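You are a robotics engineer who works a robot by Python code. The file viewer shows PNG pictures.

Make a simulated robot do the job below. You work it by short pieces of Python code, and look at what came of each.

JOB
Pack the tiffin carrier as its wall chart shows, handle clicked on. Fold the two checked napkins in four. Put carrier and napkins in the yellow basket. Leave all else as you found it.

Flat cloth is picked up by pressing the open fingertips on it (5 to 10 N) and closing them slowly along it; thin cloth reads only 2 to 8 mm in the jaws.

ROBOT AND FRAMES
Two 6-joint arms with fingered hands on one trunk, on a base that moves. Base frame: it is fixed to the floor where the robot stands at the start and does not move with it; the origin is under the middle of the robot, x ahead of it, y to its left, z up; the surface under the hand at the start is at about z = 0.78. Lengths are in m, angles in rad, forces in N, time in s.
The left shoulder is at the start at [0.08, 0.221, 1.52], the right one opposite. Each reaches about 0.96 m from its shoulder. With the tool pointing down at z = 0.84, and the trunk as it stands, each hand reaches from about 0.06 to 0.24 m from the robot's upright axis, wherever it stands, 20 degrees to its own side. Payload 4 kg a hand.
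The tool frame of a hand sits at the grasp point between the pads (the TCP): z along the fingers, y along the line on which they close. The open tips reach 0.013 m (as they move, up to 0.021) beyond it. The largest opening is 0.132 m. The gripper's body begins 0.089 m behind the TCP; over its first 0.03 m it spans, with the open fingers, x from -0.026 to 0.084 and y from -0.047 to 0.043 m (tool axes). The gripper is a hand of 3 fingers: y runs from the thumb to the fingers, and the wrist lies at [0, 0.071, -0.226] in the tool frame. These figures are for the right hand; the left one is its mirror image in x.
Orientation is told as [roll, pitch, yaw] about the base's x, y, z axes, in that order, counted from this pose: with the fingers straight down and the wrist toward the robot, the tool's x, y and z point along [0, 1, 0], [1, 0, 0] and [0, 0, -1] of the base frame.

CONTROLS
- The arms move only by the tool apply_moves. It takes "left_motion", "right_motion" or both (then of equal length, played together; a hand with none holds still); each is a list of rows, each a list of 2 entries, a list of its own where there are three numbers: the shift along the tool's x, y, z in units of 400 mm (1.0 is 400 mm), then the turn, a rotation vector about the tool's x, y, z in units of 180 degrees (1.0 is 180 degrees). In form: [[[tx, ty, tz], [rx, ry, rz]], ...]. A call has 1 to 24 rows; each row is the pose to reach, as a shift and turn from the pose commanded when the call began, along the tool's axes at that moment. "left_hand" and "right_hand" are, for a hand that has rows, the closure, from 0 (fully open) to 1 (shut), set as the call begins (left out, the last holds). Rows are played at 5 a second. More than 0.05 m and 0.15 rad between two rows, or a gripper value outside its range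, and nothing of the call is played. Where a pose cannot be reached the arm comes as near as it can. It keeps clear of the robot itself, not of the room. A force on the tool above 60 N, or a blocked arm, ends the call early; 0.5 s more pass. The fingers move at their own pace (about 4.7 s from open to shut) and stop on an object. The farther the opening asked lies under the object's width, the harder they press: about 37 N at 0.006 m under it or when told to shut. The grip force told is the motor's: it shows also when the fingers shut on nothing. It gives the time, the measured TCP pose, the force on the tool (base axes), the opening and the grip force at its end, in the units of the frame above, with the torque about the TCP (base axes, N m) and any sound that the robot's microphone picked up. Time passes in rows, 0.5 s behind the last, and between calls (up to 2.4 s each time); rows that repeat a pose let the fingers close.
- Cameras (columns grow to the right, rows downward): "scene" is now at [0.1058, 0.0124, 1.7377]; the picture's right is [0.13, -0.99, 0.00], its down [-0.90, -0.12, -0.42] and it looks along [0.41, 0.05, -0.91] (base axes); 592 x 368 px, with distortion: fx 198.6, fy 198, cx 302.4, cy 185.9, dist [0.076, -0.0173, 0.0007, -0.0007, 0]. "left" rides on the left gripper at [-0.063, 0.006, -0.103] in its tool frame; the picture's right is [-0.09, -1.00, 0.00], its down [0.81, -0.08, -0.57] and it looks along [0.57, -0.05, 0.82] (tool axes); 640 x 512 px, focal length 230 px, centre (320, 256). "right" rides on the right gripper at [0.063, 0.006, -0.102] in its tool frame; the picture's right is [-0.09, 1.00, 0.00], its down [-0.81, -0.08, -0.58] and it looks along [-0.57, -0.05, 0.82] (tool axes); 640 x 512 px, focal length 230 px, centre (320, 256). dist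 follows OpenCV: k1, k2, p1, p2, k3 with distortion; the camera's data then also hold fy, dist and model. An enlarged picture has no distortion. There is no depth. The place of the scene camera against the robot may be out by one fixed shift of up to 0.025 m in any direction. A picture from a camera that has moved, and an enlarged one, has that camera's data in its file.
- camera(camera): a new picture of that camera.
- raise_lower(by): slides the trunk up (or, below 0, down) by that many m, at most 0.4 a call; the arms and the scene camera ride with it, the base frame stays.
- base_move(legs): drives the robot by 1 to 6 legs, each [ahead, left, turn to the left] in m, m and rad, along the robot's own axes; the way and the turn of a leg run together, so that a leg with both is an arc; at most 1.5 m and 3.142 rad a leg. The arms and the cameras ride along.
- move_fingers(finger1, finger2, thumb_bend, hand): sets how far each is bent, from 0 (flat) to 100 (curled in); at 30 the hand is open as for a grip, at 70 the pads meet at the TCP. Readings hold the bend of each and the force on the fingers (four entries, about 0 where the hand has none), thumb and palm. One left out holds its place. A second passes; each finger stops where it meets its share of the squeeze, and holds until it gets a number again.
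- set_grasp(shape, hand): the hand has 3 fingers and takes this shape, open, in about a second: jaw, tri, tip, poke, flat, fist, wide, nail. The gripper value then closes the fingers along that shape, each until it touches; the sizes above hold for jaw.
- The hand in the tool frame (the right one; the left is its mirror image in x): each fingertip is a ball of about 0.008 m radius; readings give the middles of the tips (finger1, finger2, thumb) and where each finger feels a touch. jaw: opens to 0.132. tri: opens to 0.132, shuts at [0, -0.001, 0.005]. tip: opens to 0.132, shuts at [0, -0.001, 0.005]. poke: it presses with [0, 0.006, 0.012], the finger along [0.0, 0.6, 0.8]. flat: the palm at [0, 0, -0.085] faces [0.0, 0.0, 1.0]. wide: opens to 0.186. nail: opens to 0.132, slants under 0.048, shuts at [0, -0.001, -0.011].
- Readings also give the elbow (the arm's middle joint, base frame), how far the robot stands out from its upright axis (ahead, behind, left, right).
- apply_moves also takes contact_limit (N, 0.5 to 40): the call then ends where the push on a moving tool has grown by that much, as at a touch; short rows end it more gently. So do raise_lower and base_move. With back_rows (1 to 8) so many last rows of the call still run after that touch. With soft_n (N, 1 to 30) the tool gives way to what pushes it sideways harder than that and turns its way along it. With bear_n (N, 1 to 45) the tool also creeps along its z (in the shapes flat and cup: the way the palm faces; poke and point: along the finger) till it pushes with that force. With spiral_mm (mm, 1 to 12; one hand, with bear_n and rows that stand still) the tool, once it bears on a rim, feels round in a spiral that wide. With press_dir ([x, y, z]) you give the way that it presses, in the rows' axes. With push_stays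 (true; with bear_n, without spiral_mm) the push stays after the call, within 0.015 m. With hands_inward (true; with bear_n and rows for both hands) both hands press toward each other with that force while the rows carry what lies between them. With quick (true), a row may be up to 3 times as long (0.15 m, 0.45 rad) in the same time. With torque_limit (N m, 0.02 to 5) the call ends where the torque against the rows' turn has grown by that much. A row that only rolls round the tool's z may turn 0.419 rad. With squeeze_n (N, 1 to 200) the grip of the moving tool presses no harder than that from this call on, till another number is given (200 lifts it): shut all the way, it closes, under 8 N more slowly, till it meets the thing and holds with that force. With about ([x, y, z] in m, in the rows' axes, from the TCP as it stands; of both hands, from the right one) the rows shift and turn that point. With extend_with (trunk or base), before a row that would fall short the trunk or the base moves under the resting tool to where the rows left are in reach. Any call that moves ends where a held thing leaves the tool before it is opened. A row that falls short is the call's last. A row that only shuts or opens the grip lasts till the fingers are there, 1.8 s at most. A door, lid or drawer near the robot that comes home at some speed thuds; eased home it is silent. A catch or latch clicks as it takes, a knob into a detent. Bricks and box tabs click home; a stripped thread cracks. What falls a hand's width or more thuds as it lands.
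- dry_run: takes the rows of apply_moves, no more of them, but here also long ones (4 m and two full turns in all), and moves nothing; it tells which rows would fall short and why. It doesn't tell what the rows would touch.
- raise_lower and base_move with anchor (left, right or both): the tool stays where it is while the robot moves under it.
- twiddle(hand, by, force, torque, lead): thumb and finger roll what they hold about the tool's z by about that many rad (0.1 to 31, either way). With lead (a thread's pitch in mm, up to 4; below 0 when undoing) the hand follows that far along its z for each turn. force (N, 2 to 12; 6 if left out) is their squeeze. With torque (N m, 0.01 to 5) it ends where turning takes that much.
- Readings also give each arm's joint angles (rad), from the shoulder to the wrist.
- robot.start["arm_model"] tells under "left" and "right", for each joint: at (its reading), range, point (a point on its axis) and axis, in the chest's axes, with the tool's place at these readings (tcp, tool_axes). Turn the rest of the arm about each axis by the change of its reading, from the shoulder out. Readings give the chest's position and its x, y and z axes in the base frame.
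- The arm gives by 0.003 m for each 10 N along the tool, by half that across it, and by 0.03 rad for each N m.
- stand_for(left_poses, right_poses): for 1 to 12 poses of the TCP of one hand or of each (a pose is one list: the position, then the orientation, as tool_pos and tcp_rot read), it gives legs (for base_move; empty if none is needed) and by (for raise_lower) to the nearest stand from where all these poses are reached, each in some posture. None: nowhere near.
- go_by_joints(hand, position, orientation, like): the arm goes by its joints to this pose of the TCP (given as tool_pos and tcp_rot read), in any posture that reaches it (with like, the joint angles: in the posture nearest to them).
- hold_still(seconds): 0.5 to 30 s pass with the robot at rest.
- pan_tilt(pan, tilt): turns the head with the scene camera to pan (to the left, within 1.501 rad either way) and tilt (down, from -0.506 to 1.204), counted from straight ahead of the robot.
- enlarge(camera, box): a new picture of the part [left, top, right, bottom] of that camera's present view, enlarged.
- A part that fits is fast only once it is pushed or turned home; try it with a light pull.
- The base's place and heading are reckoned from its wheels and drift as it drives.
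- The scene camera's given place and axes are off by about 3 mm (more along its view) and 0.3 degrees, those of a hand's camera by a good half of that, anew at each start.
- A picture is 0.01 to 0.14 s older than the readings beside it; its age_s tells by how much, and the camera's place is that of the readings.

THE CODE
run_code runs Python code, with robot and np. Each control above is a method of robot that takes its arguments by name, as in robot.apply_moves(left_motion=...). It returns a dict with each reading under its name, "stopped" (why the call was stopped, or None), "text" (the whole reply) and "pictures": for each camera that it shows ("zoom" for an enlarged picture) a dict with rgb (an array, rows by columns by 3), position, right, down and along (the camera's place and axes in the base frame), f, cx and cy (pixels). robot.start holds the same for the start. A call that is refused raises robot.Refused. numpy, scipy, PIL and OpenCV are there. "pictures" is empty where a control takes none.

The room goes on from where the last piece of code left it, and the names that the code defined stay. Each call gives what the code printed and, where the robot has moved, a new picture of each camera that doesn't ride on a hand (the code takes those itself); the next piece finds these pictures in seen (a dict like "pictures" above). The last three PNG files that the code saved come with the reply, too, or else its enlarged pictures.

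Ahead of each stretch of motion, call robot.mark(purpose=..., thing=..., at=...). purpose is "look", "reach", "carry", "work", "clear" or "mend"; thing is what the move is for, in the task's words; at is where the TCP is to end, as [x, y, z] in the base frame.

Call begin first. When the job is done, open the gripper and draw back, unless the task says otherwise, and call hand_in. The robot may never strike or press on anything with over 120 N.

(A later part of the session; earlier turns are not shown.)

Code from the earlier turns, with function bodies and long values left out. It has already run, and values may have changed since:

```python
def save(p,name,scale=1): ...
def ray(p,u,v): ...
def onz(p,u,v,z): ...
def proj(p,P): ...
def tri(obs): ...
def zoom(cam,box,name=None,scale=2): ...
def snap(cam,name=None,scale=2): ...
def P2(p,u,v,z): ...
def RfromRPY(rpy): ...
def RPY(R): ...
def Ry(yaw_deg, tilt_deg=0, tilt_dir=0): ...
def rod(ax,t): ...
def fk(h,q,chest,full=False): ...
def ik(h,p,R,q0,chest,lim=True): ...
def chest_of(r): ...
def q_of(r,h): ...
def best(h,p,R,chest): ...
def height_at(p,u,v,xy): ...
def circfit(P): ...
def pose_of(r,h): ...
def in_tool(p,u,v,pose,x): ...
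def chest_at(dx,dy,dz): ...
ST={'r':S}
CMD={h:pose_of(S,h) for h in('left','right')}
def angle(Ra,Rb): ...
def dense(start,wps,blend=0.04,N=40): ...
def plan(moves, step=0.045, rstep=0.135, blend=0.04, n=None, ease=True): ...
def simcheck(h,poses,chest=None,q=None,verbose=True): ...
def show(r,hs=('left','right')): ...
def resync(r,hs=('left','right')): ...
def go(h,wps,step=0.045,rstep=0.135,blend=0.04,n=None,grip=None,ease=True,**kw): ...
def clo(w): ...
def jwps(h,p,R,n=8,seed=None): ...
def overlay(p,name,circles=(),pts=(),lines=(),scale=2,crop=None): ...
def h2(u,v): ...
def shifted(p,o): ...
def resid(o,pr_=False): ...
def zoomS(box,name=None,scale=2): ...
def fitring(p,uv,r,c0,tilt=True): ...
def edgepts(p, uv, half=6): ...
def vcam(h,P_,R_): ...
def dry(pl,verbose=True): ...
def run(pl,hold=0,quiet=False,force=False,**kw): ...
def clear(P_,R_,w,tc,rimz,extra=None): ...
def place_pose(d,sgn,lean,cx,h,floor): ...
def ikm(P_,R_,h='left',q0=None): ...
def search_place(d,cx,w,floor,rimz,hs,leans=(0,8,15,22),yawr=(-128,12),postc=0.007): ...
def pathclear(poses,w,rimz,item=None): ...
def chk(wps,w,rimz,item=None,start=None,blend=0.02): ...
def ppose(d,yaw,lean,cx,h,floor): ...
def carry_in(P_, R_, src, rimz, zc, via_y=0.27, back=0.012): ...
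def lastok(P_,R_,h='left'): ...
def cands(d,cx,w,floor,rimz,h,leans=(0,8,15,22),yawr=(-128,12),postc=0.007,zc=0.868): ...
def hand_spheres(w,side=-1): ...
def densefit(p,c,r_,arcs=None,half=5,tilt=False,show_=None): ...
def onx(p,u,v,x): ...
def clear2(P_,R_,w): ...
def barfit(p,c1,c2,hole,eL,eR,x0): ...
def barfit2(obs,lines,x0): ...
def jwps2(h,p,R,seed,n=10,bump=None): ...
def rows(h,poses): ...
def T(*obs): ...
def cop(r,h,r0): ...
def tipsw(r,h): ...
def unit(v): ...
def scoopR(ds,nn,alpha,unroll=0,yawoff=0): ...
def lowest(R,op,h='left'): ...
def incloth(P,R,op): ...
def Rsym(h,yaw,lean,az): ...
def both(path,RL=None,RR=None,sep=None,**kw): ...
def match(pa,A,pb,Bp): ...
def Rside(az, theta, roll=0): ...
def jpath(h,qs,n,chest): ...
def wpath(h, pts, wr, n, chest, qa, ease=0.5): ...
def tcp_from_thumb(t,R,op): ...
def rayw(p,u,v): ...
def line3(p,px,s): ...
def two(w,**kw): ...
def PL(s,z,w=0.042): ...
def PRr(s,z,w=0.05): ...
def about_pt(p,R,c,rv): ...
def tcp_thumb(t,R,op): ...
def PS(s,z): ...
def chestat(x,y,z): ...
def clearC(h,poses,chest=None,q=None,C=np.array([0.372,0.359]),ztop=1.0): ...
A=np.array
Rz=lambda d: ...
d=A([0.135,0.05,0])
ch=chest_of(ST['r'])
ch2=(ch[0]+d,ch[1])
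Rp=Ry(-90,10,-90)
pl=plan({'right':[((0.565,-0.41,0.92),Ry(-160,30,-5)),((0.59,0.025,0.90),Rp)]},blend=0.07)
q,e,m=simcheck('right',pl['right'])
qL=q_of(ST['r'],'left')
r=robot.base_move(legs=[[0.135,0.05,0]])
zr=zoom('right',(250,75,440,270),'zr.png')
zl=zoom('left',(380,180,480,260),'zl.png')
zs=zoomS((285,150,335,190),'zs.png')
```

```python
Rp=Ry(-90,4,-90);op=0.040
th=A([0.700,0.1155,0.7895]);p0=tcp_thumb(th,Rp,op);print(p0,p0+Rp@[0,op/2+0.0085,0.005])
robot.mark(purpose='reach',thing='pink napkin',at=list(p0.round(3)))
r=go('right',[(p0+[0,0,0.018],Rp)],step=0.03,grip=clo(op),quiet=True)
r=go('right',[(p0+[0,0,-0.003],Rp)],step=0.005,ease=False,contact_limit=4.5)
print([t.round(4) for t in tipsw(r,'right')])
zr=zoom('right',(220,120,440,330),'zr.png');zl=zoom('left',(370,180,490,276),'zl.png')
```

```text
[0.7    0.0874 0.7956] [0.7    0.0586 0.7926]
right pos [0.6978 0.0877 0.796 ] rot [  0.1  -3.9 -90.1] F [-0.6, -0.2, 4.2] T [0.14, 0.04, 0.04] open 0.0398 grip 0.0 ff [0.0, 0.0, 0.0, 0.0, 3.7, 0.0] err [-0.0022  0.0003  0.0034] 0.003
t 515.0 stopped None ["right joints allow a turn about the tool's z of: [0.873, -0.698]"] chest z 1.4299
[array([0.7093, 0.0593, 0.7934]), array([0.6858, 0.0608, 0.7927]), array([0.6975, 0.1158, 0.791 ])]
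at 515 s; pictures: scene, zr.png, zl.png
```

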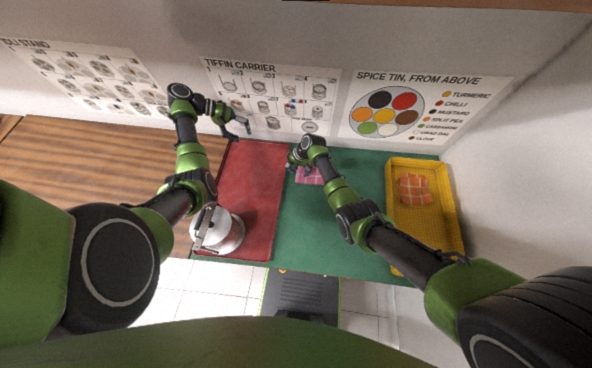

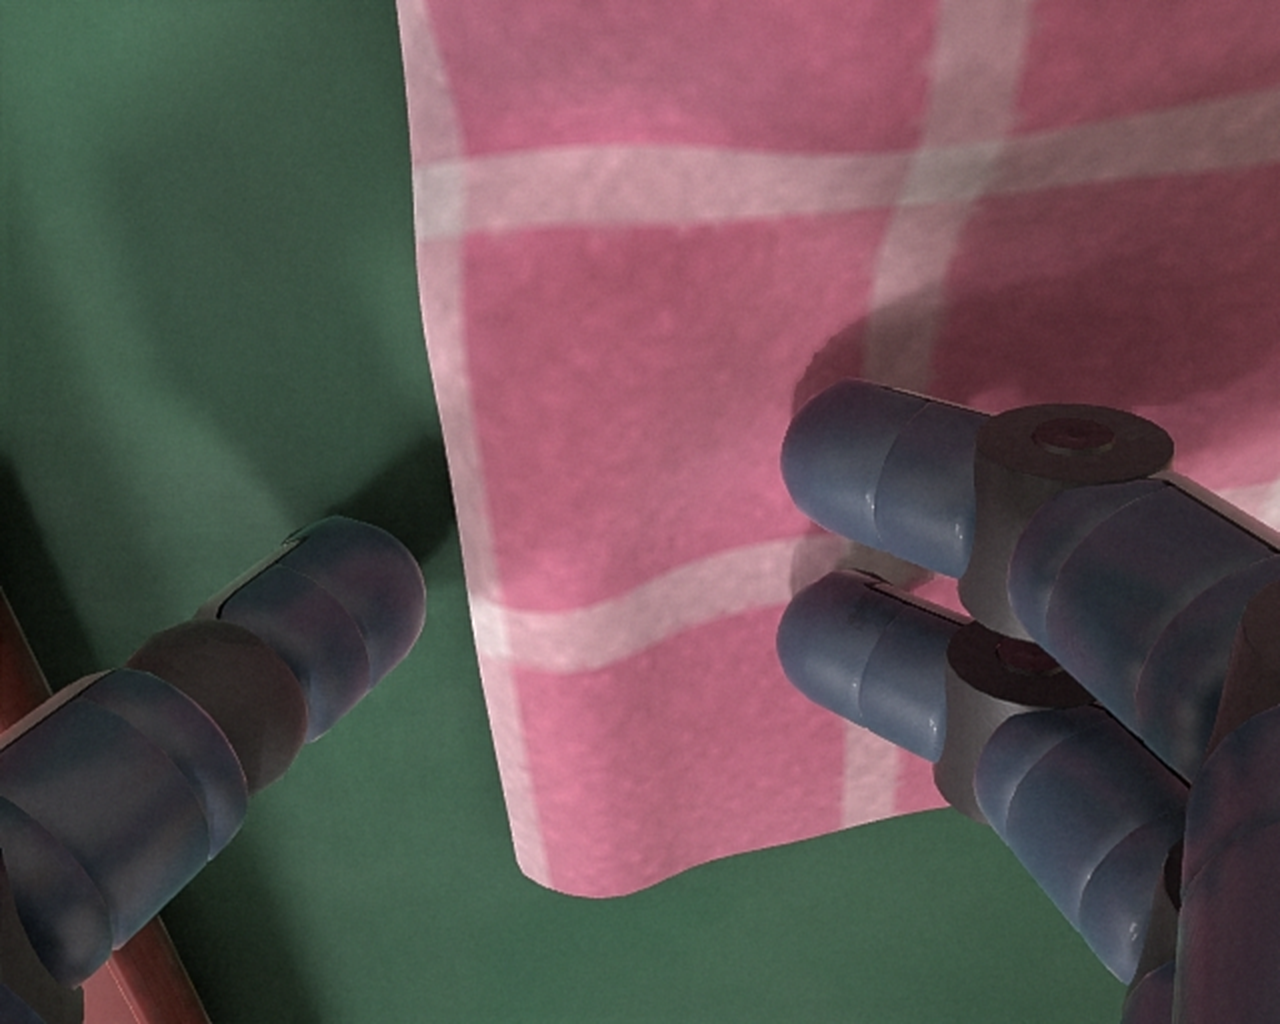

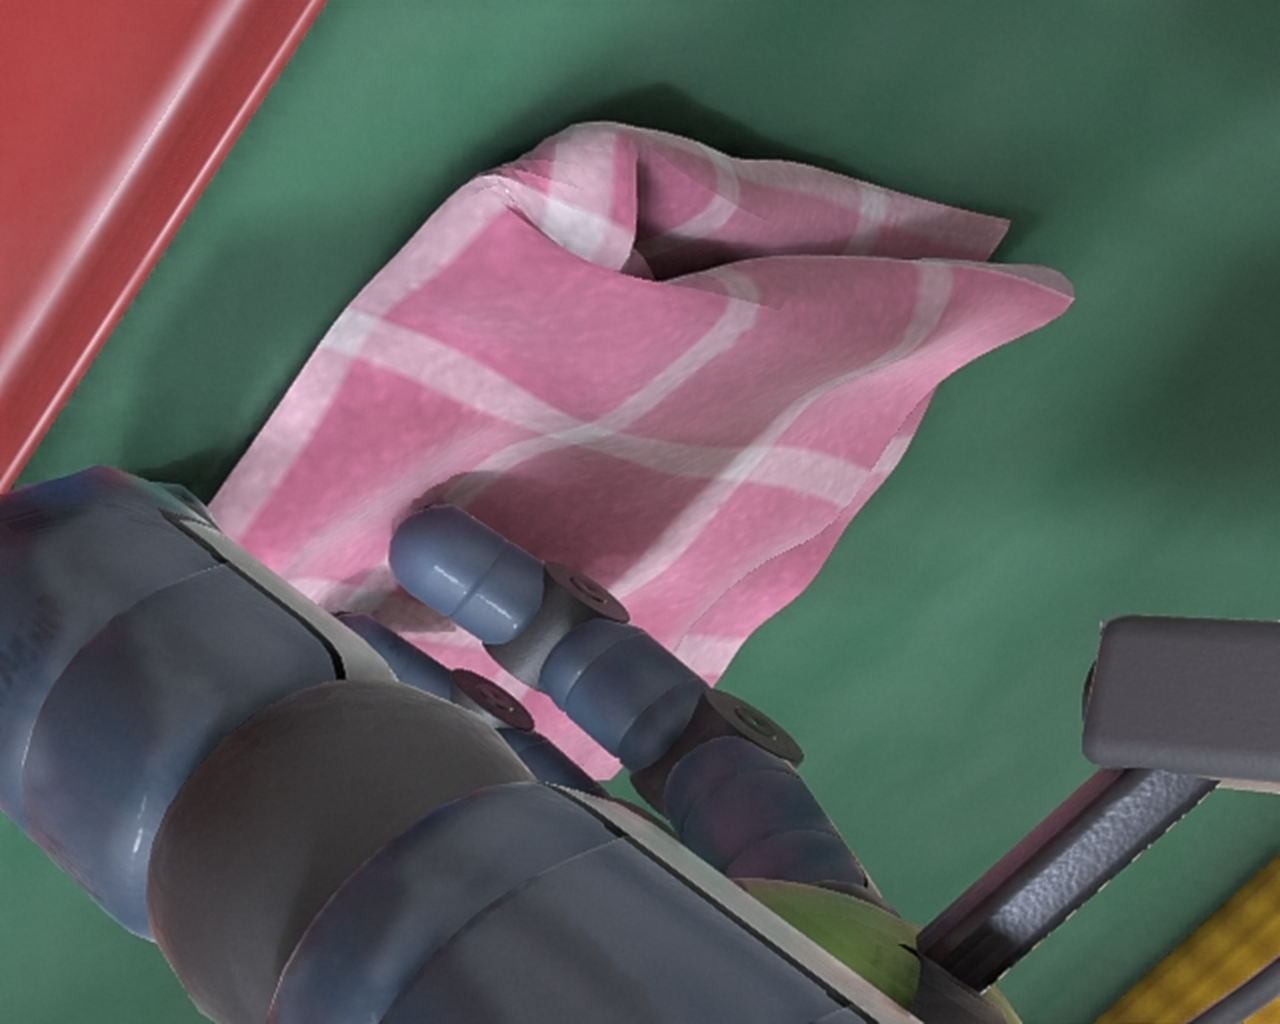

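```python
Rp=Ry(-90,0.5,-90)
r=run({'right':[(tcp_thumb([0.6985,0.1158,0.7885],Rp,0.040),Rp)]})
print([t.round(4) for t in tipsw(r,'right')])
rowsL=[]
for t in np.linspace(0,1,4)[1:]:
    o=0.040-0.017*t
    rowsL.append((tcp_thumb([0.6985,0.1158-0.017*t,0.7885],Rp,o),Rp))
r=run({'right':rowsL},right_hand=clo(0.023))
print([t.round(4) for t in tipsw(r,'right')])
zr=zoom('right',(220,120,440,330),'zr.png');zl=zoom('left',(370,180,490,276),'zl.png')
```

```text
right pos [0.6969 0.0873 0.7958] rot [  0.2  -0.5 -90.1] F [0.9, -0.7, 2.8] T [-0.07, 0.01, 0.06] open 0.0398 grip 0.1 ff [0.0, 0.0, 0.0, 0.0, 0.0, 0.0] err [-0.0016 -0.      0.003 ] 0.004
t 515.7 stopped None ["right joints allow a turn about the tool's z of: [0.873, -0.873]"] chest z 1.4298
[array([0.7085, 0.0591, 0.7916]), array([0.685 , 0.0589, 0.7911]), array([0.6971, 0.1173, 0.7918])]
right pos [0.6968 0.078  0.7954] rot [  0.2  -0.4 -90.1] F [0.2, -0.7, 2.4] T [-0.04, 0.03, 0.02] open 0.0104 grip 1.3 ff [0.0, 0.1, 0.1, 0.1, 0.0, 0.0] err [-0.0017 -0.0008  0.0026] 0.004
t 517.9 stopped None ["right joints allow a turn about the tool's z of: [0.873, -0.873]"] chest z 1.4299
[array([0.7088, 0.0668, 0.7911]), array([0.6843, 0.067 , 0.7915]), array([0.6967, 0.088 , 0.7924])]
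at 518 s; pictures: scene, zr.png, zl.png
```

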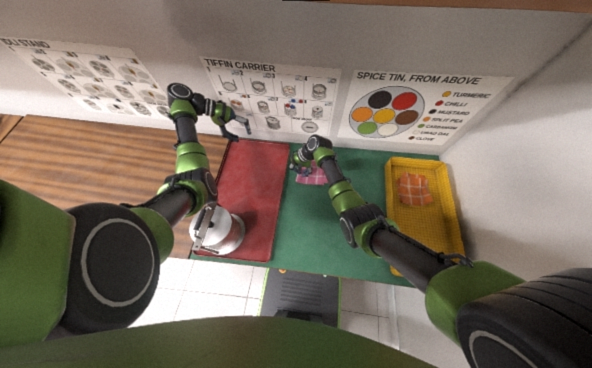

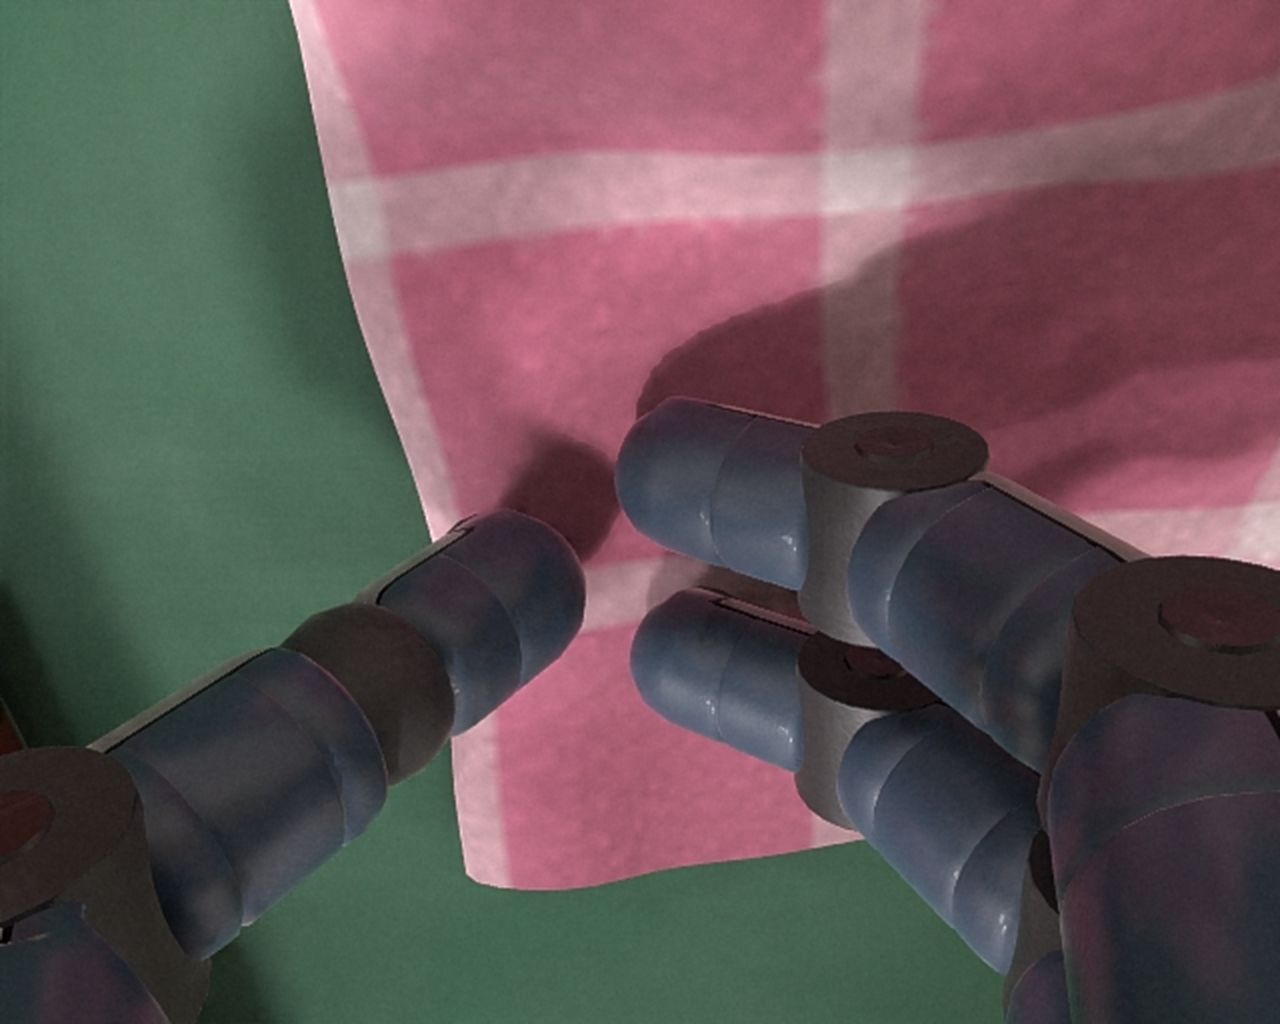

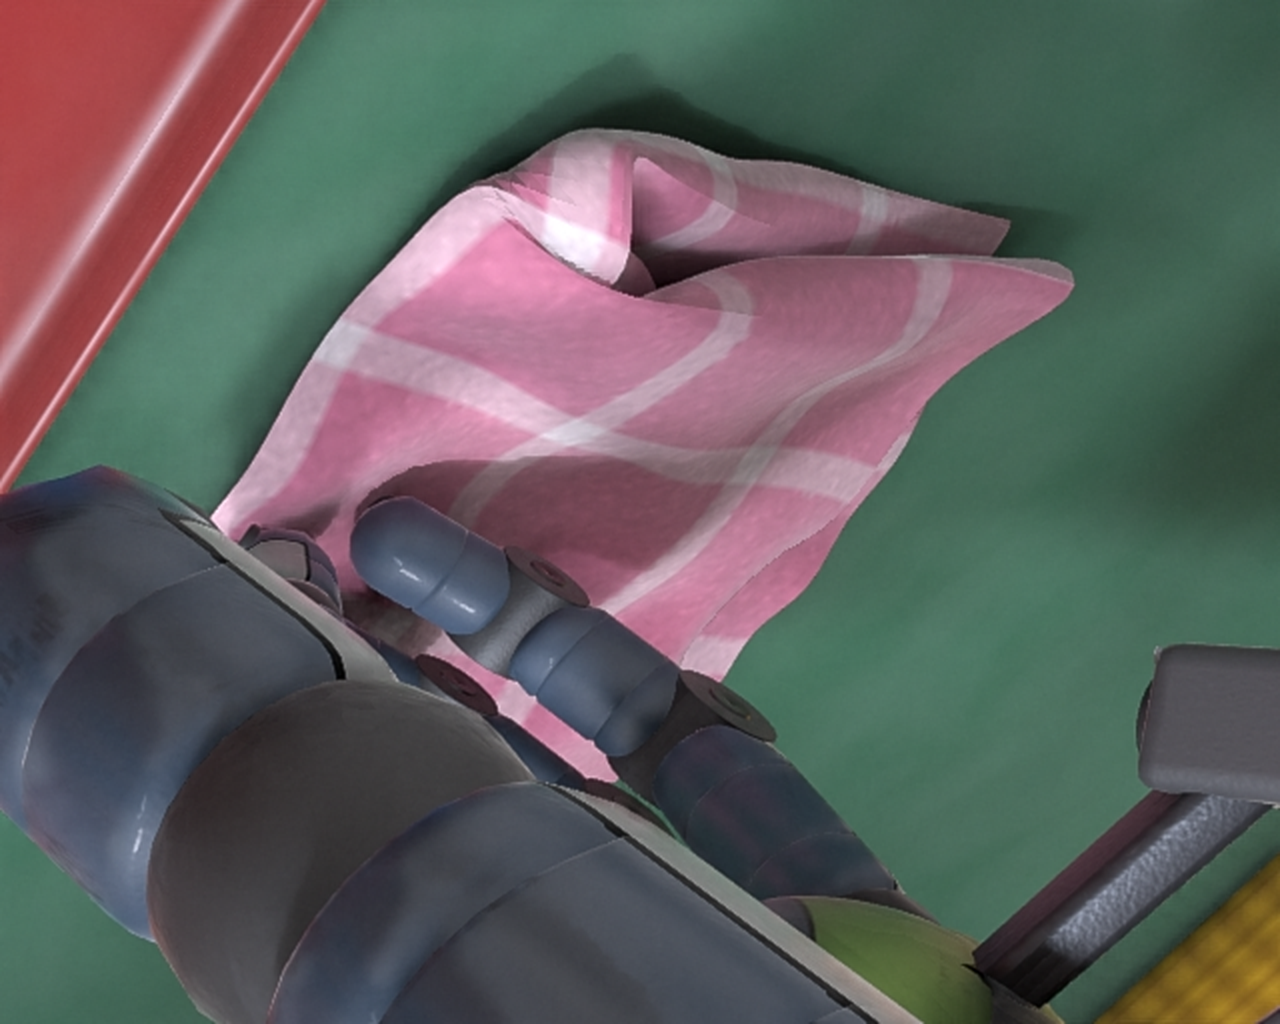

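```python
robot.mark(purpose='mend',thing='pink napkin',at=[0.765,0.065,0.845])
p,R=CMD['right']
pl=plan({'right':[(p+[0.003,0,0.03],R),((0.765,0.065,0.845),Ry(-150,10,-150))]},step=0.025,blend=0.02)
simcheck('right',pl['right'])
r=run(pl,right_hand=clo(0.04))
pR=snap('right','r.png');zl=zoom('left',(390,180,490,260),'zl.png');zr=zoom('right',(200,100,440,330),'zr.png')
```

```text
right rows 11 err 0.0193 margin 0.00 jump 0.15 q [-0.46  0.63  0.85  0.04 -0.95  3.  ] worst [0.76 0.07 0.84] [-0.46  0.61  0.87  0.07 -0.96  3.  ]
right pos [0.762  0.063  0.8463] rot [  -0.5   -9.7 -147.5] F [-0.9, 0.2, -0.3] T [-0.02, -0.12, 0.03] open 0.039 grip 0.1 ff [0.1, 0.0, 0.0, 0.1, 0.0, 0.0] err [-0.003  -0.002   0.0013] 0.044
t 520.6 stopped None ["right joints allow a turn about the tool's z of: [0.0, -1.047]"] chest z 1.4298
at 521 s; pictures: scene, r.png, zl.png, zr.png
```

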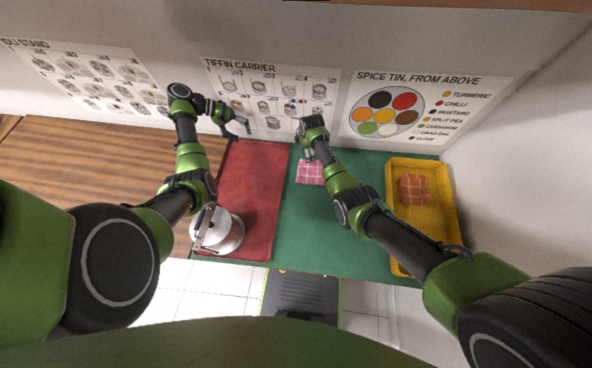

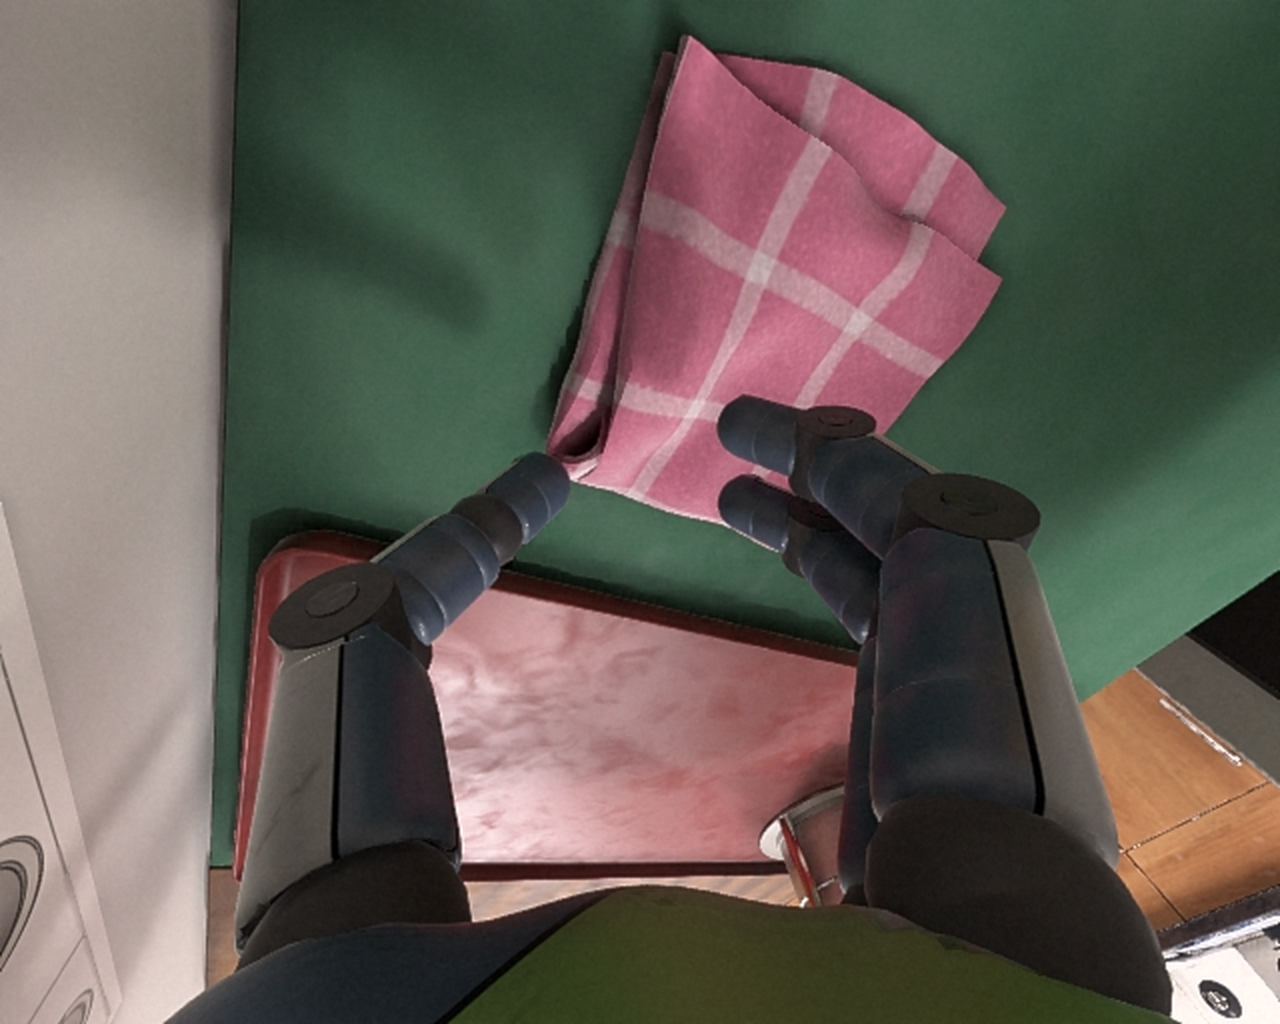

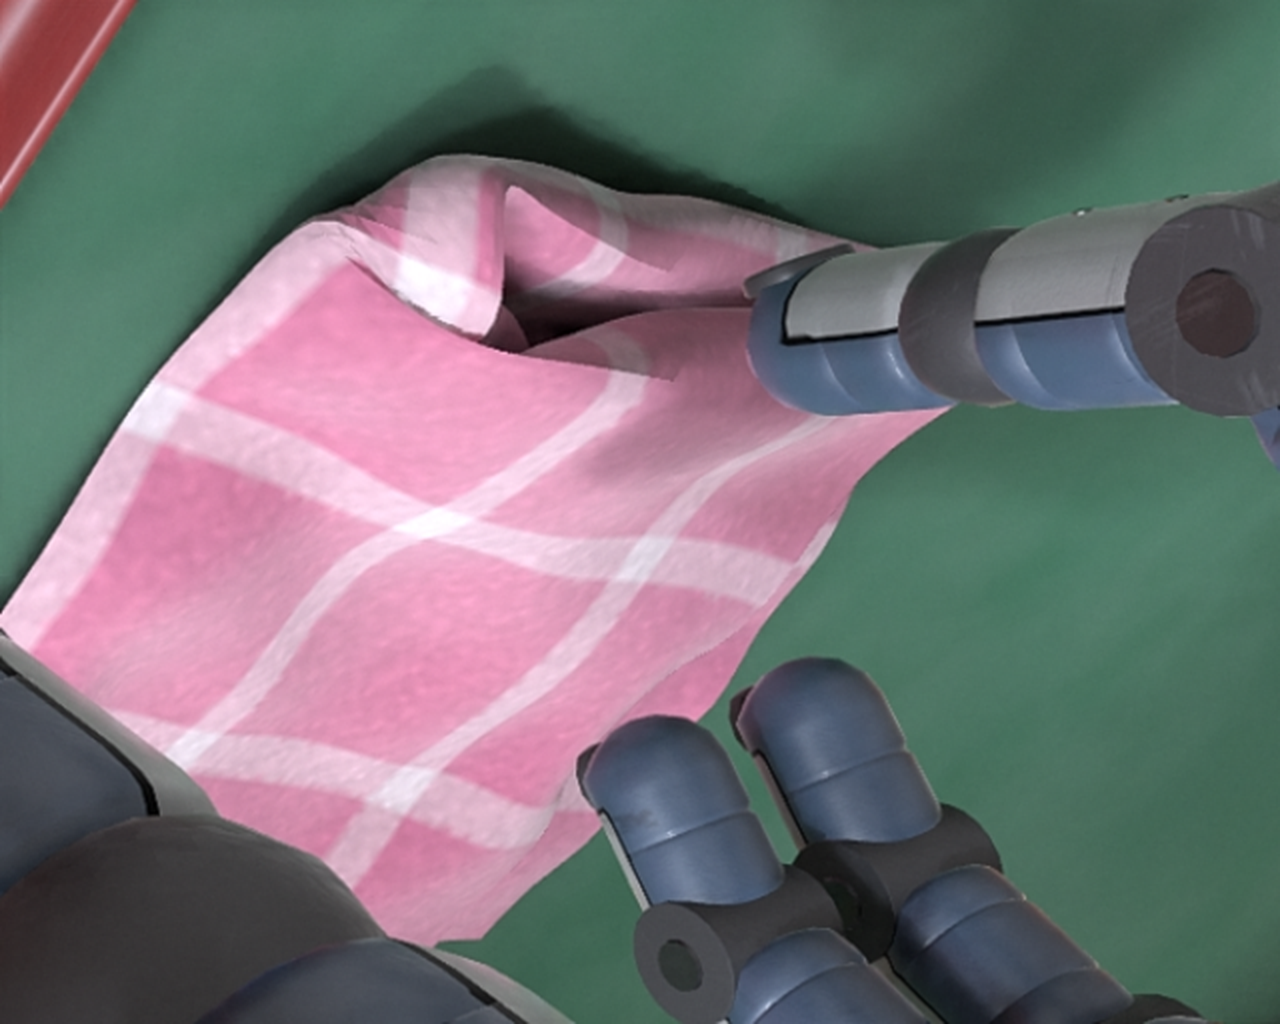

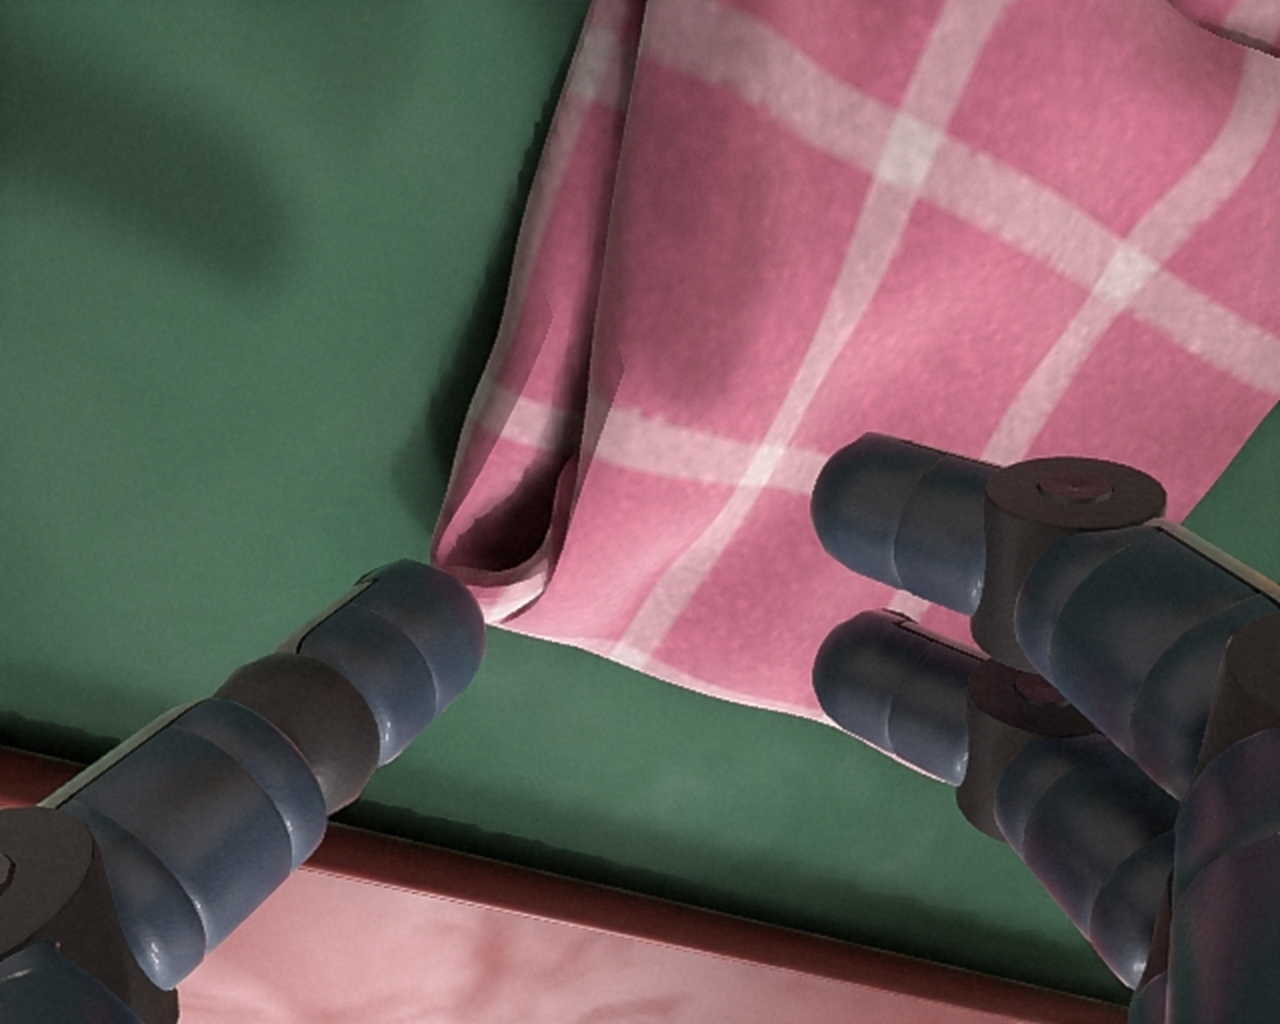

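```python
resync(ST['r'],['right'])
print('bot B',T((zr,480,405),(zl,600,205)),T((zr,488,408),(zl,612,235)))
print('corner',T((zr,434,553),(zl,505,165)),T((zr,440,560),(zl,510,188)))
print('bot C',T((zr,582,58),(zl,790,237)))
print('top B',T((zr,585,428),(zl,615,328)))
print('B cross',T((zr,762,466),(zl,432,522)))
print('spine far',T((zr,625,658),(zl,150,408)))
print('dimple',T((zr,548,575),(zl,490,335)))
```

```text
bot B (array([0.7802, 0.0617, 0.7903]), [0.0006, 0.0006]) (array([0.7788, 0.0607, 0.7936]), [0.0001, 0.0001])
corner (array([0.7794, 0.0863, 0.794 ]), [0.0016, 0.0016]) (array([0.7781, 0.0861, 0.7963]), [0.0012, 0.0012])
bot C (array([0.7847, 0.0132, 0.7826]), [0.0009, 0.0009])
top B (array([0.7678, 0.0558, 0.7998]), [0.0021, 0.0021])
B cross (array([0.7358, 0.0516, 0.7938]), [0.0014, 0.0014])
spine far (array([0.7351, 0.0989, 0.7825]), [0.001, 0.001])
dimple (array([0.7628, 0.0793, 0.8024]), [0.0014, 0.0014])
at 521 s; pictures: none, as the robot has not moved
```

```python
ch=chest_of(ST['r']);qR=q_of(ST['r'],'right');qL=q_of(ST['r'],'left');print(qR.round(2),ch[0])
for dz in (0,-0.05):
  c=(ch[0]+[0,0,dz],ch[1])
  print('dz',dz,'left clear',clearC('left',[CMD['left']],c,qL))
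  for yaw in (-135,-145):
    for lean in (12,18,24,30):
        R=Ry(yaw,lean,yaw);u=A([np.cos(np.radians(yaw)),np.sin(np.radians(yaw)),0])
        th=A([0.779,0.079,0.7905])-u*0.014
        p=tcp_thumb(th,R,0.04);q,e,m=ik('right',p,R,qR,c)
        print('  ',yaw,lean,p.round(3),'%.3f %.2f'%(e,m),q.round(2),'finger',(p+R@[0,0.0285,0.005]).round(3))
```

```text
[-0.45  0.59  0.93  0.08 -0.99  3.01] [0.1368 0.0123 1.4298]
dz 0 left clear 0.128
   -135 12 [0.77 0.07 0.8 ] 0.000 0.25 [-0.46  0.86  0.28  0.24 -0.69  2.66] finger [0.749 0.049 0.801]
   -135 18 [0.771 0.071 0.803] 0.026 0.09 [-0.47  0.95  0.13  0.17 -0.72  2.72] finger [0.75  0.05  0.807]
   -135 24 [0.772 0.072 0.806] 0.045 0.09 [-0.48  0.97  0.13  0.1  -0.82  2.78] finger [0.752 0.052 0.813]
   -135 30 [0.773 0.073 0.808] 0.065 0.09 [-0.49  0.98  0.13  0.06 -0.93  2.82] finger [0.754 0.054 0.818]
   -145 12 [0.768 0.072 0.8  ] 0.000 0.07 [-0.47  0.83  0.35  0.11 -0.69  2.93] finger [0.745 0.055 0.801]
   -145 18 [0.769 0.072 0.803] 0.025 0.05 [-0.47  0.95  0.13  0.08 -0.7   2.96] finger [0.746 0.056 0.807]
   -145 24 [0.771 0.073 0.806] 0.045 0.02 [-0.48  0.97  0.13  0.05 -0.81  2.98] finger [0.748 0.057 0.813]
   -145 30 [0.772 0.074 0.808] 0.067 0.00 [-0.48  0.99  0.13  0.02 -0.92  3.  ] finger [0.75  0.058 0.818]
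dz -0.05 left clear 0.089
   -135 12 [0.77 0.07 0.8 ] 0.000 0.26 [-0.46  0.69  0.75  0.18 -0.99  2.75] finger [0.749 0.049 0.801]
   -135 18 [0.771 0.071 0.803] 0.000 0.24 [-0.47  0.84  0.49  0.14 -0.97  2.77] finger [0.75  0.05  0.807]
   -135 24 [0.772 0.072 0.806] 0.023 0.14 [-0.48  1.01  0.18  0.1  -0.92  2.79] finger [0.752 0.052 0.813]
   -135 30 [0.773 0.073 0.808] 0.043 0.09 [-0.49  1.04  0.13  0.06 -0.99  2.82] finger [0.754 0.054 0.818]
   -145 12 [0.768 0.072 0.8  ] 0.000 0.04 [-0.47  0.69  0.77  0.08 -0.97  2.97] finger [0.745 0.055 0.801]
   -145 18 [0.769 0.072 0.803] 0.000 0.03 [-0.47  0.84  0.49  0.06 -0.95  2.97] finger [0.746 0.056 0.807]
   -145 24 [0.771 0.073 0.806] 0.022 0.02 [-0.48  1.03  0.13  0.05 -0.88  2.98] finger [0.748 0.057 0.813]
   -145 30 [0.772 0.074 0.808] 0.044 0.00 [-0.48  1.04  0.13  0.02 -0.99  3.  ] finger [0.75  0.058 0.818]
at 521 s; pictures: none, as the robot has not moved
```

```python
Rp=Ry(-140,12,-140);op=0.047;u=A([np.cos(np.radians(-140)),np.sin(np.radians(-140)),0])
th=A([0.7925,0.0885,0.7895]);p0=tcp_thumb(th,Rp,op);print(p0,p0+Rp@[0,op/2+0.0085,0.005])
robot.mark(purpose='reach',thing='pink napkin',at=list(p0.round(3)))
r=go('right',[(p0+[0,0,0.02],Rp)],step=0.02,grip=clo(op),quiet=True)
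r=go('right',[(p0+[0,0,-0.001],Rp)],step=0.005,ease=False,contact_limit=3)
print([t.round(4) for t in tipsw(r,'right')])
zr=zoom('right',(200,120,440,330),'zr.png');zl=zoom('left',(390,170,500,258),'zl.png')
```

```text
[0.7692 0.0689 0.8002] [0.7444 0.0481 0.8019]
right pos [0.7699 0.069  0.8013] rot [   0.1  -11.9 -140.5] F [-0.9, -0.4, 2.1] T [0.0, -0.17, 0.02] open 0.0458 grip 0.0 ff [0.0, 0.0, 0.0, 0.1, 1.9, 0.0] err [0.0007 0.0001 0.0021] 0.008
t 523.3 stopped stopped in row 5 (right hand): the force on the tool changed by as much as was asked; the commanded pose now lies on the row's line, as far along as the tool got ["right joints allow a turn about the tool's z of: [0.0, -0.175]", "stopped in row 5 (right hand): the force on the tool changed by as much as was asked; the commanded pose now lies on the row's line, as far along as the tool got"] chest z 1.4298
[array([0.7527, 0.0393, 0.8014]), array([0.7385, 0.059 , 0.8027]), array([0.7927, 0.0878, 0.791 ])]
at 523 s; pictures: scene, zr.png, zl.png
```

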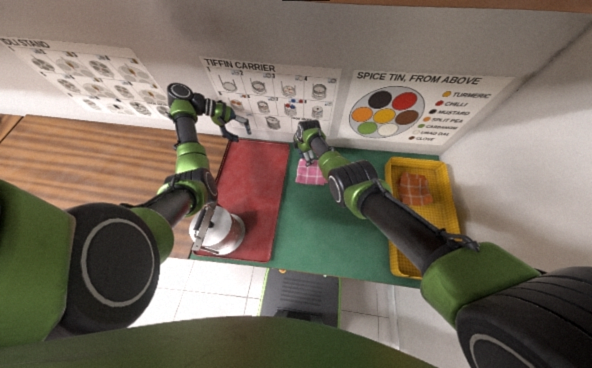

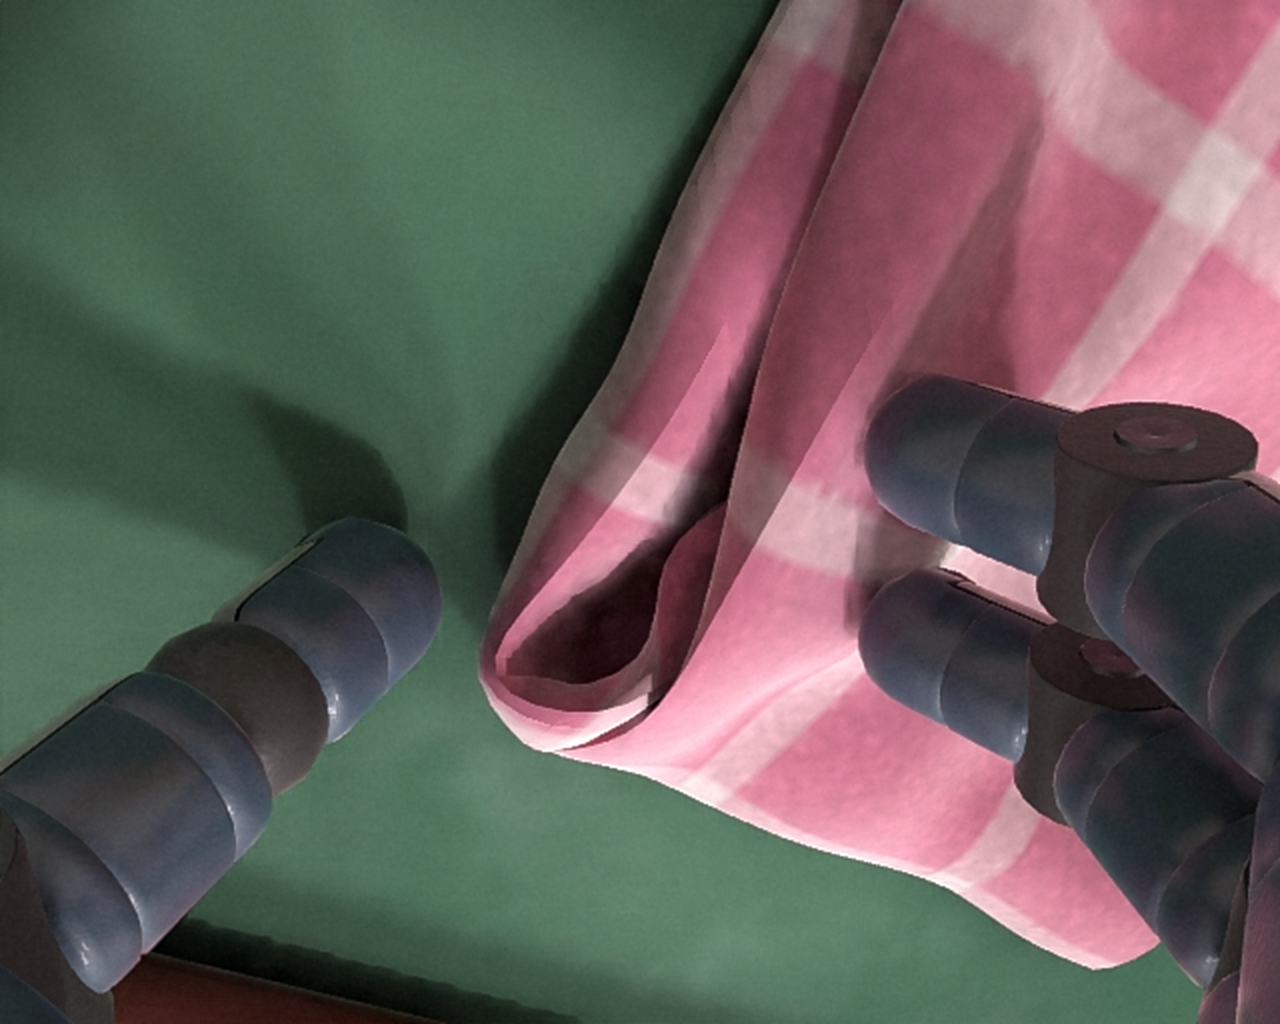

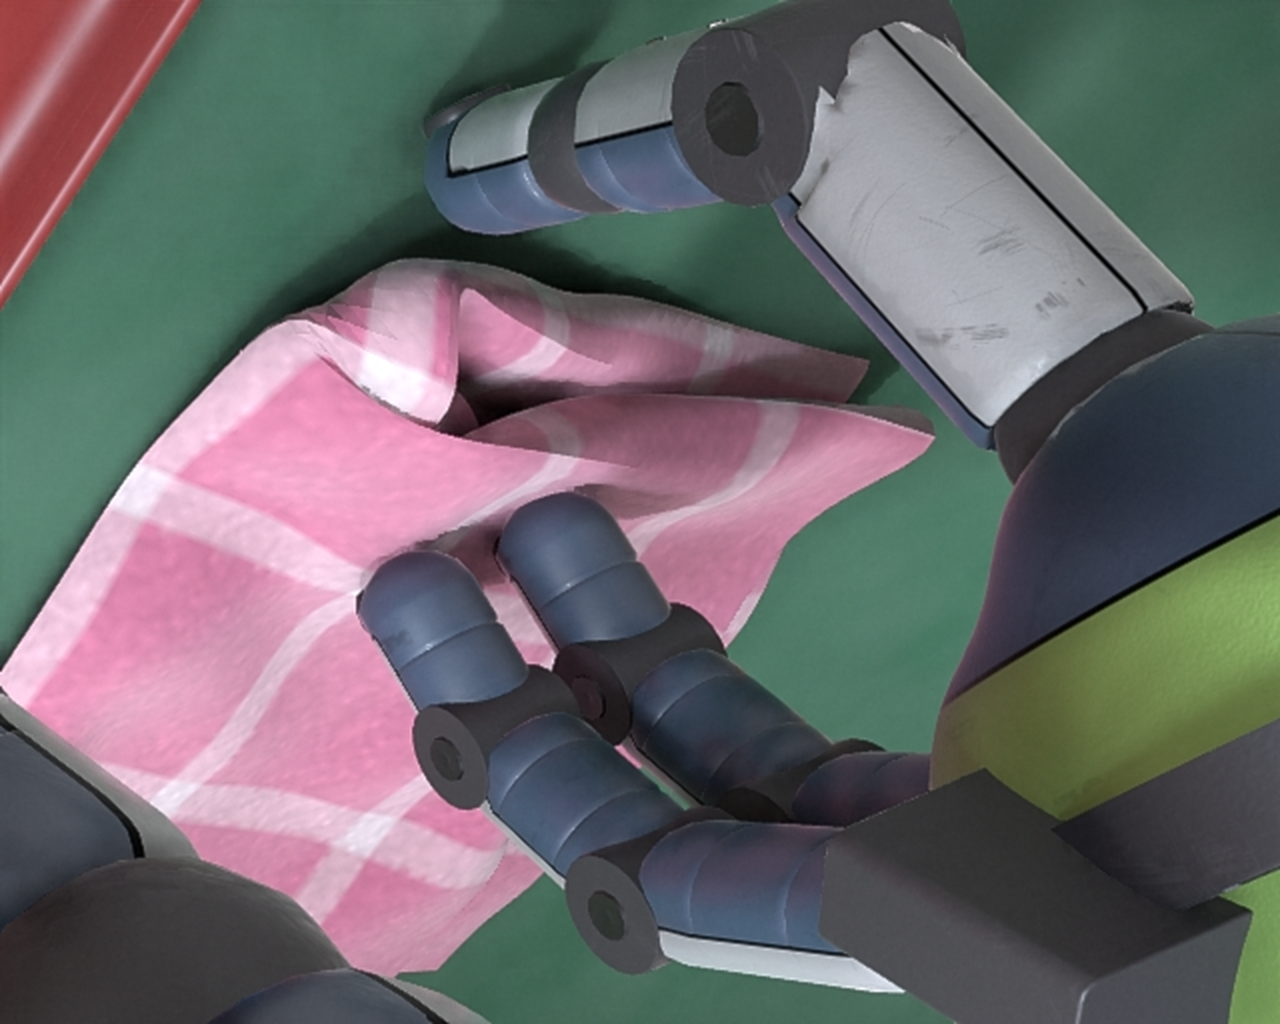

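```python
p,R=CMD['right']
r=go('right',[(p+u*0.017+[0,0.001,-0.0008],Rp)],step=0.005,ease=False)
print([t.round(4) for t in tipsw(r,'right')])
zr=zoom('right',(200,120,440,330),'zr.png');zl=zoom('left',(390,170,500,258),'zl.png')
```

```text
right pos [0.7573 0.0598 0.8016] rot [   0.2  -11.8 -140.1] F [0.4, 1.4, 1.7] T [0.01, -0.13, 0.03] open 0.0473 grip 0.0 ff [0.0, 0.0, 0.0, 0.0, 2.1, 0.0] err [0.0004 0.0007 0.0011] 0.005
t 524.5 stopped None ["right joints allow a turn about the tool's z of: [0.0, -0.524]"] chest z 1.4299
[array([0.7403, 0.0299, 0.8016]), array([0.726 , 0.0496, 0.8029]), array([0.7812, 0.0802, 0.7901])]
at 525 s; pictures: scene, zr.png, zl.png
```

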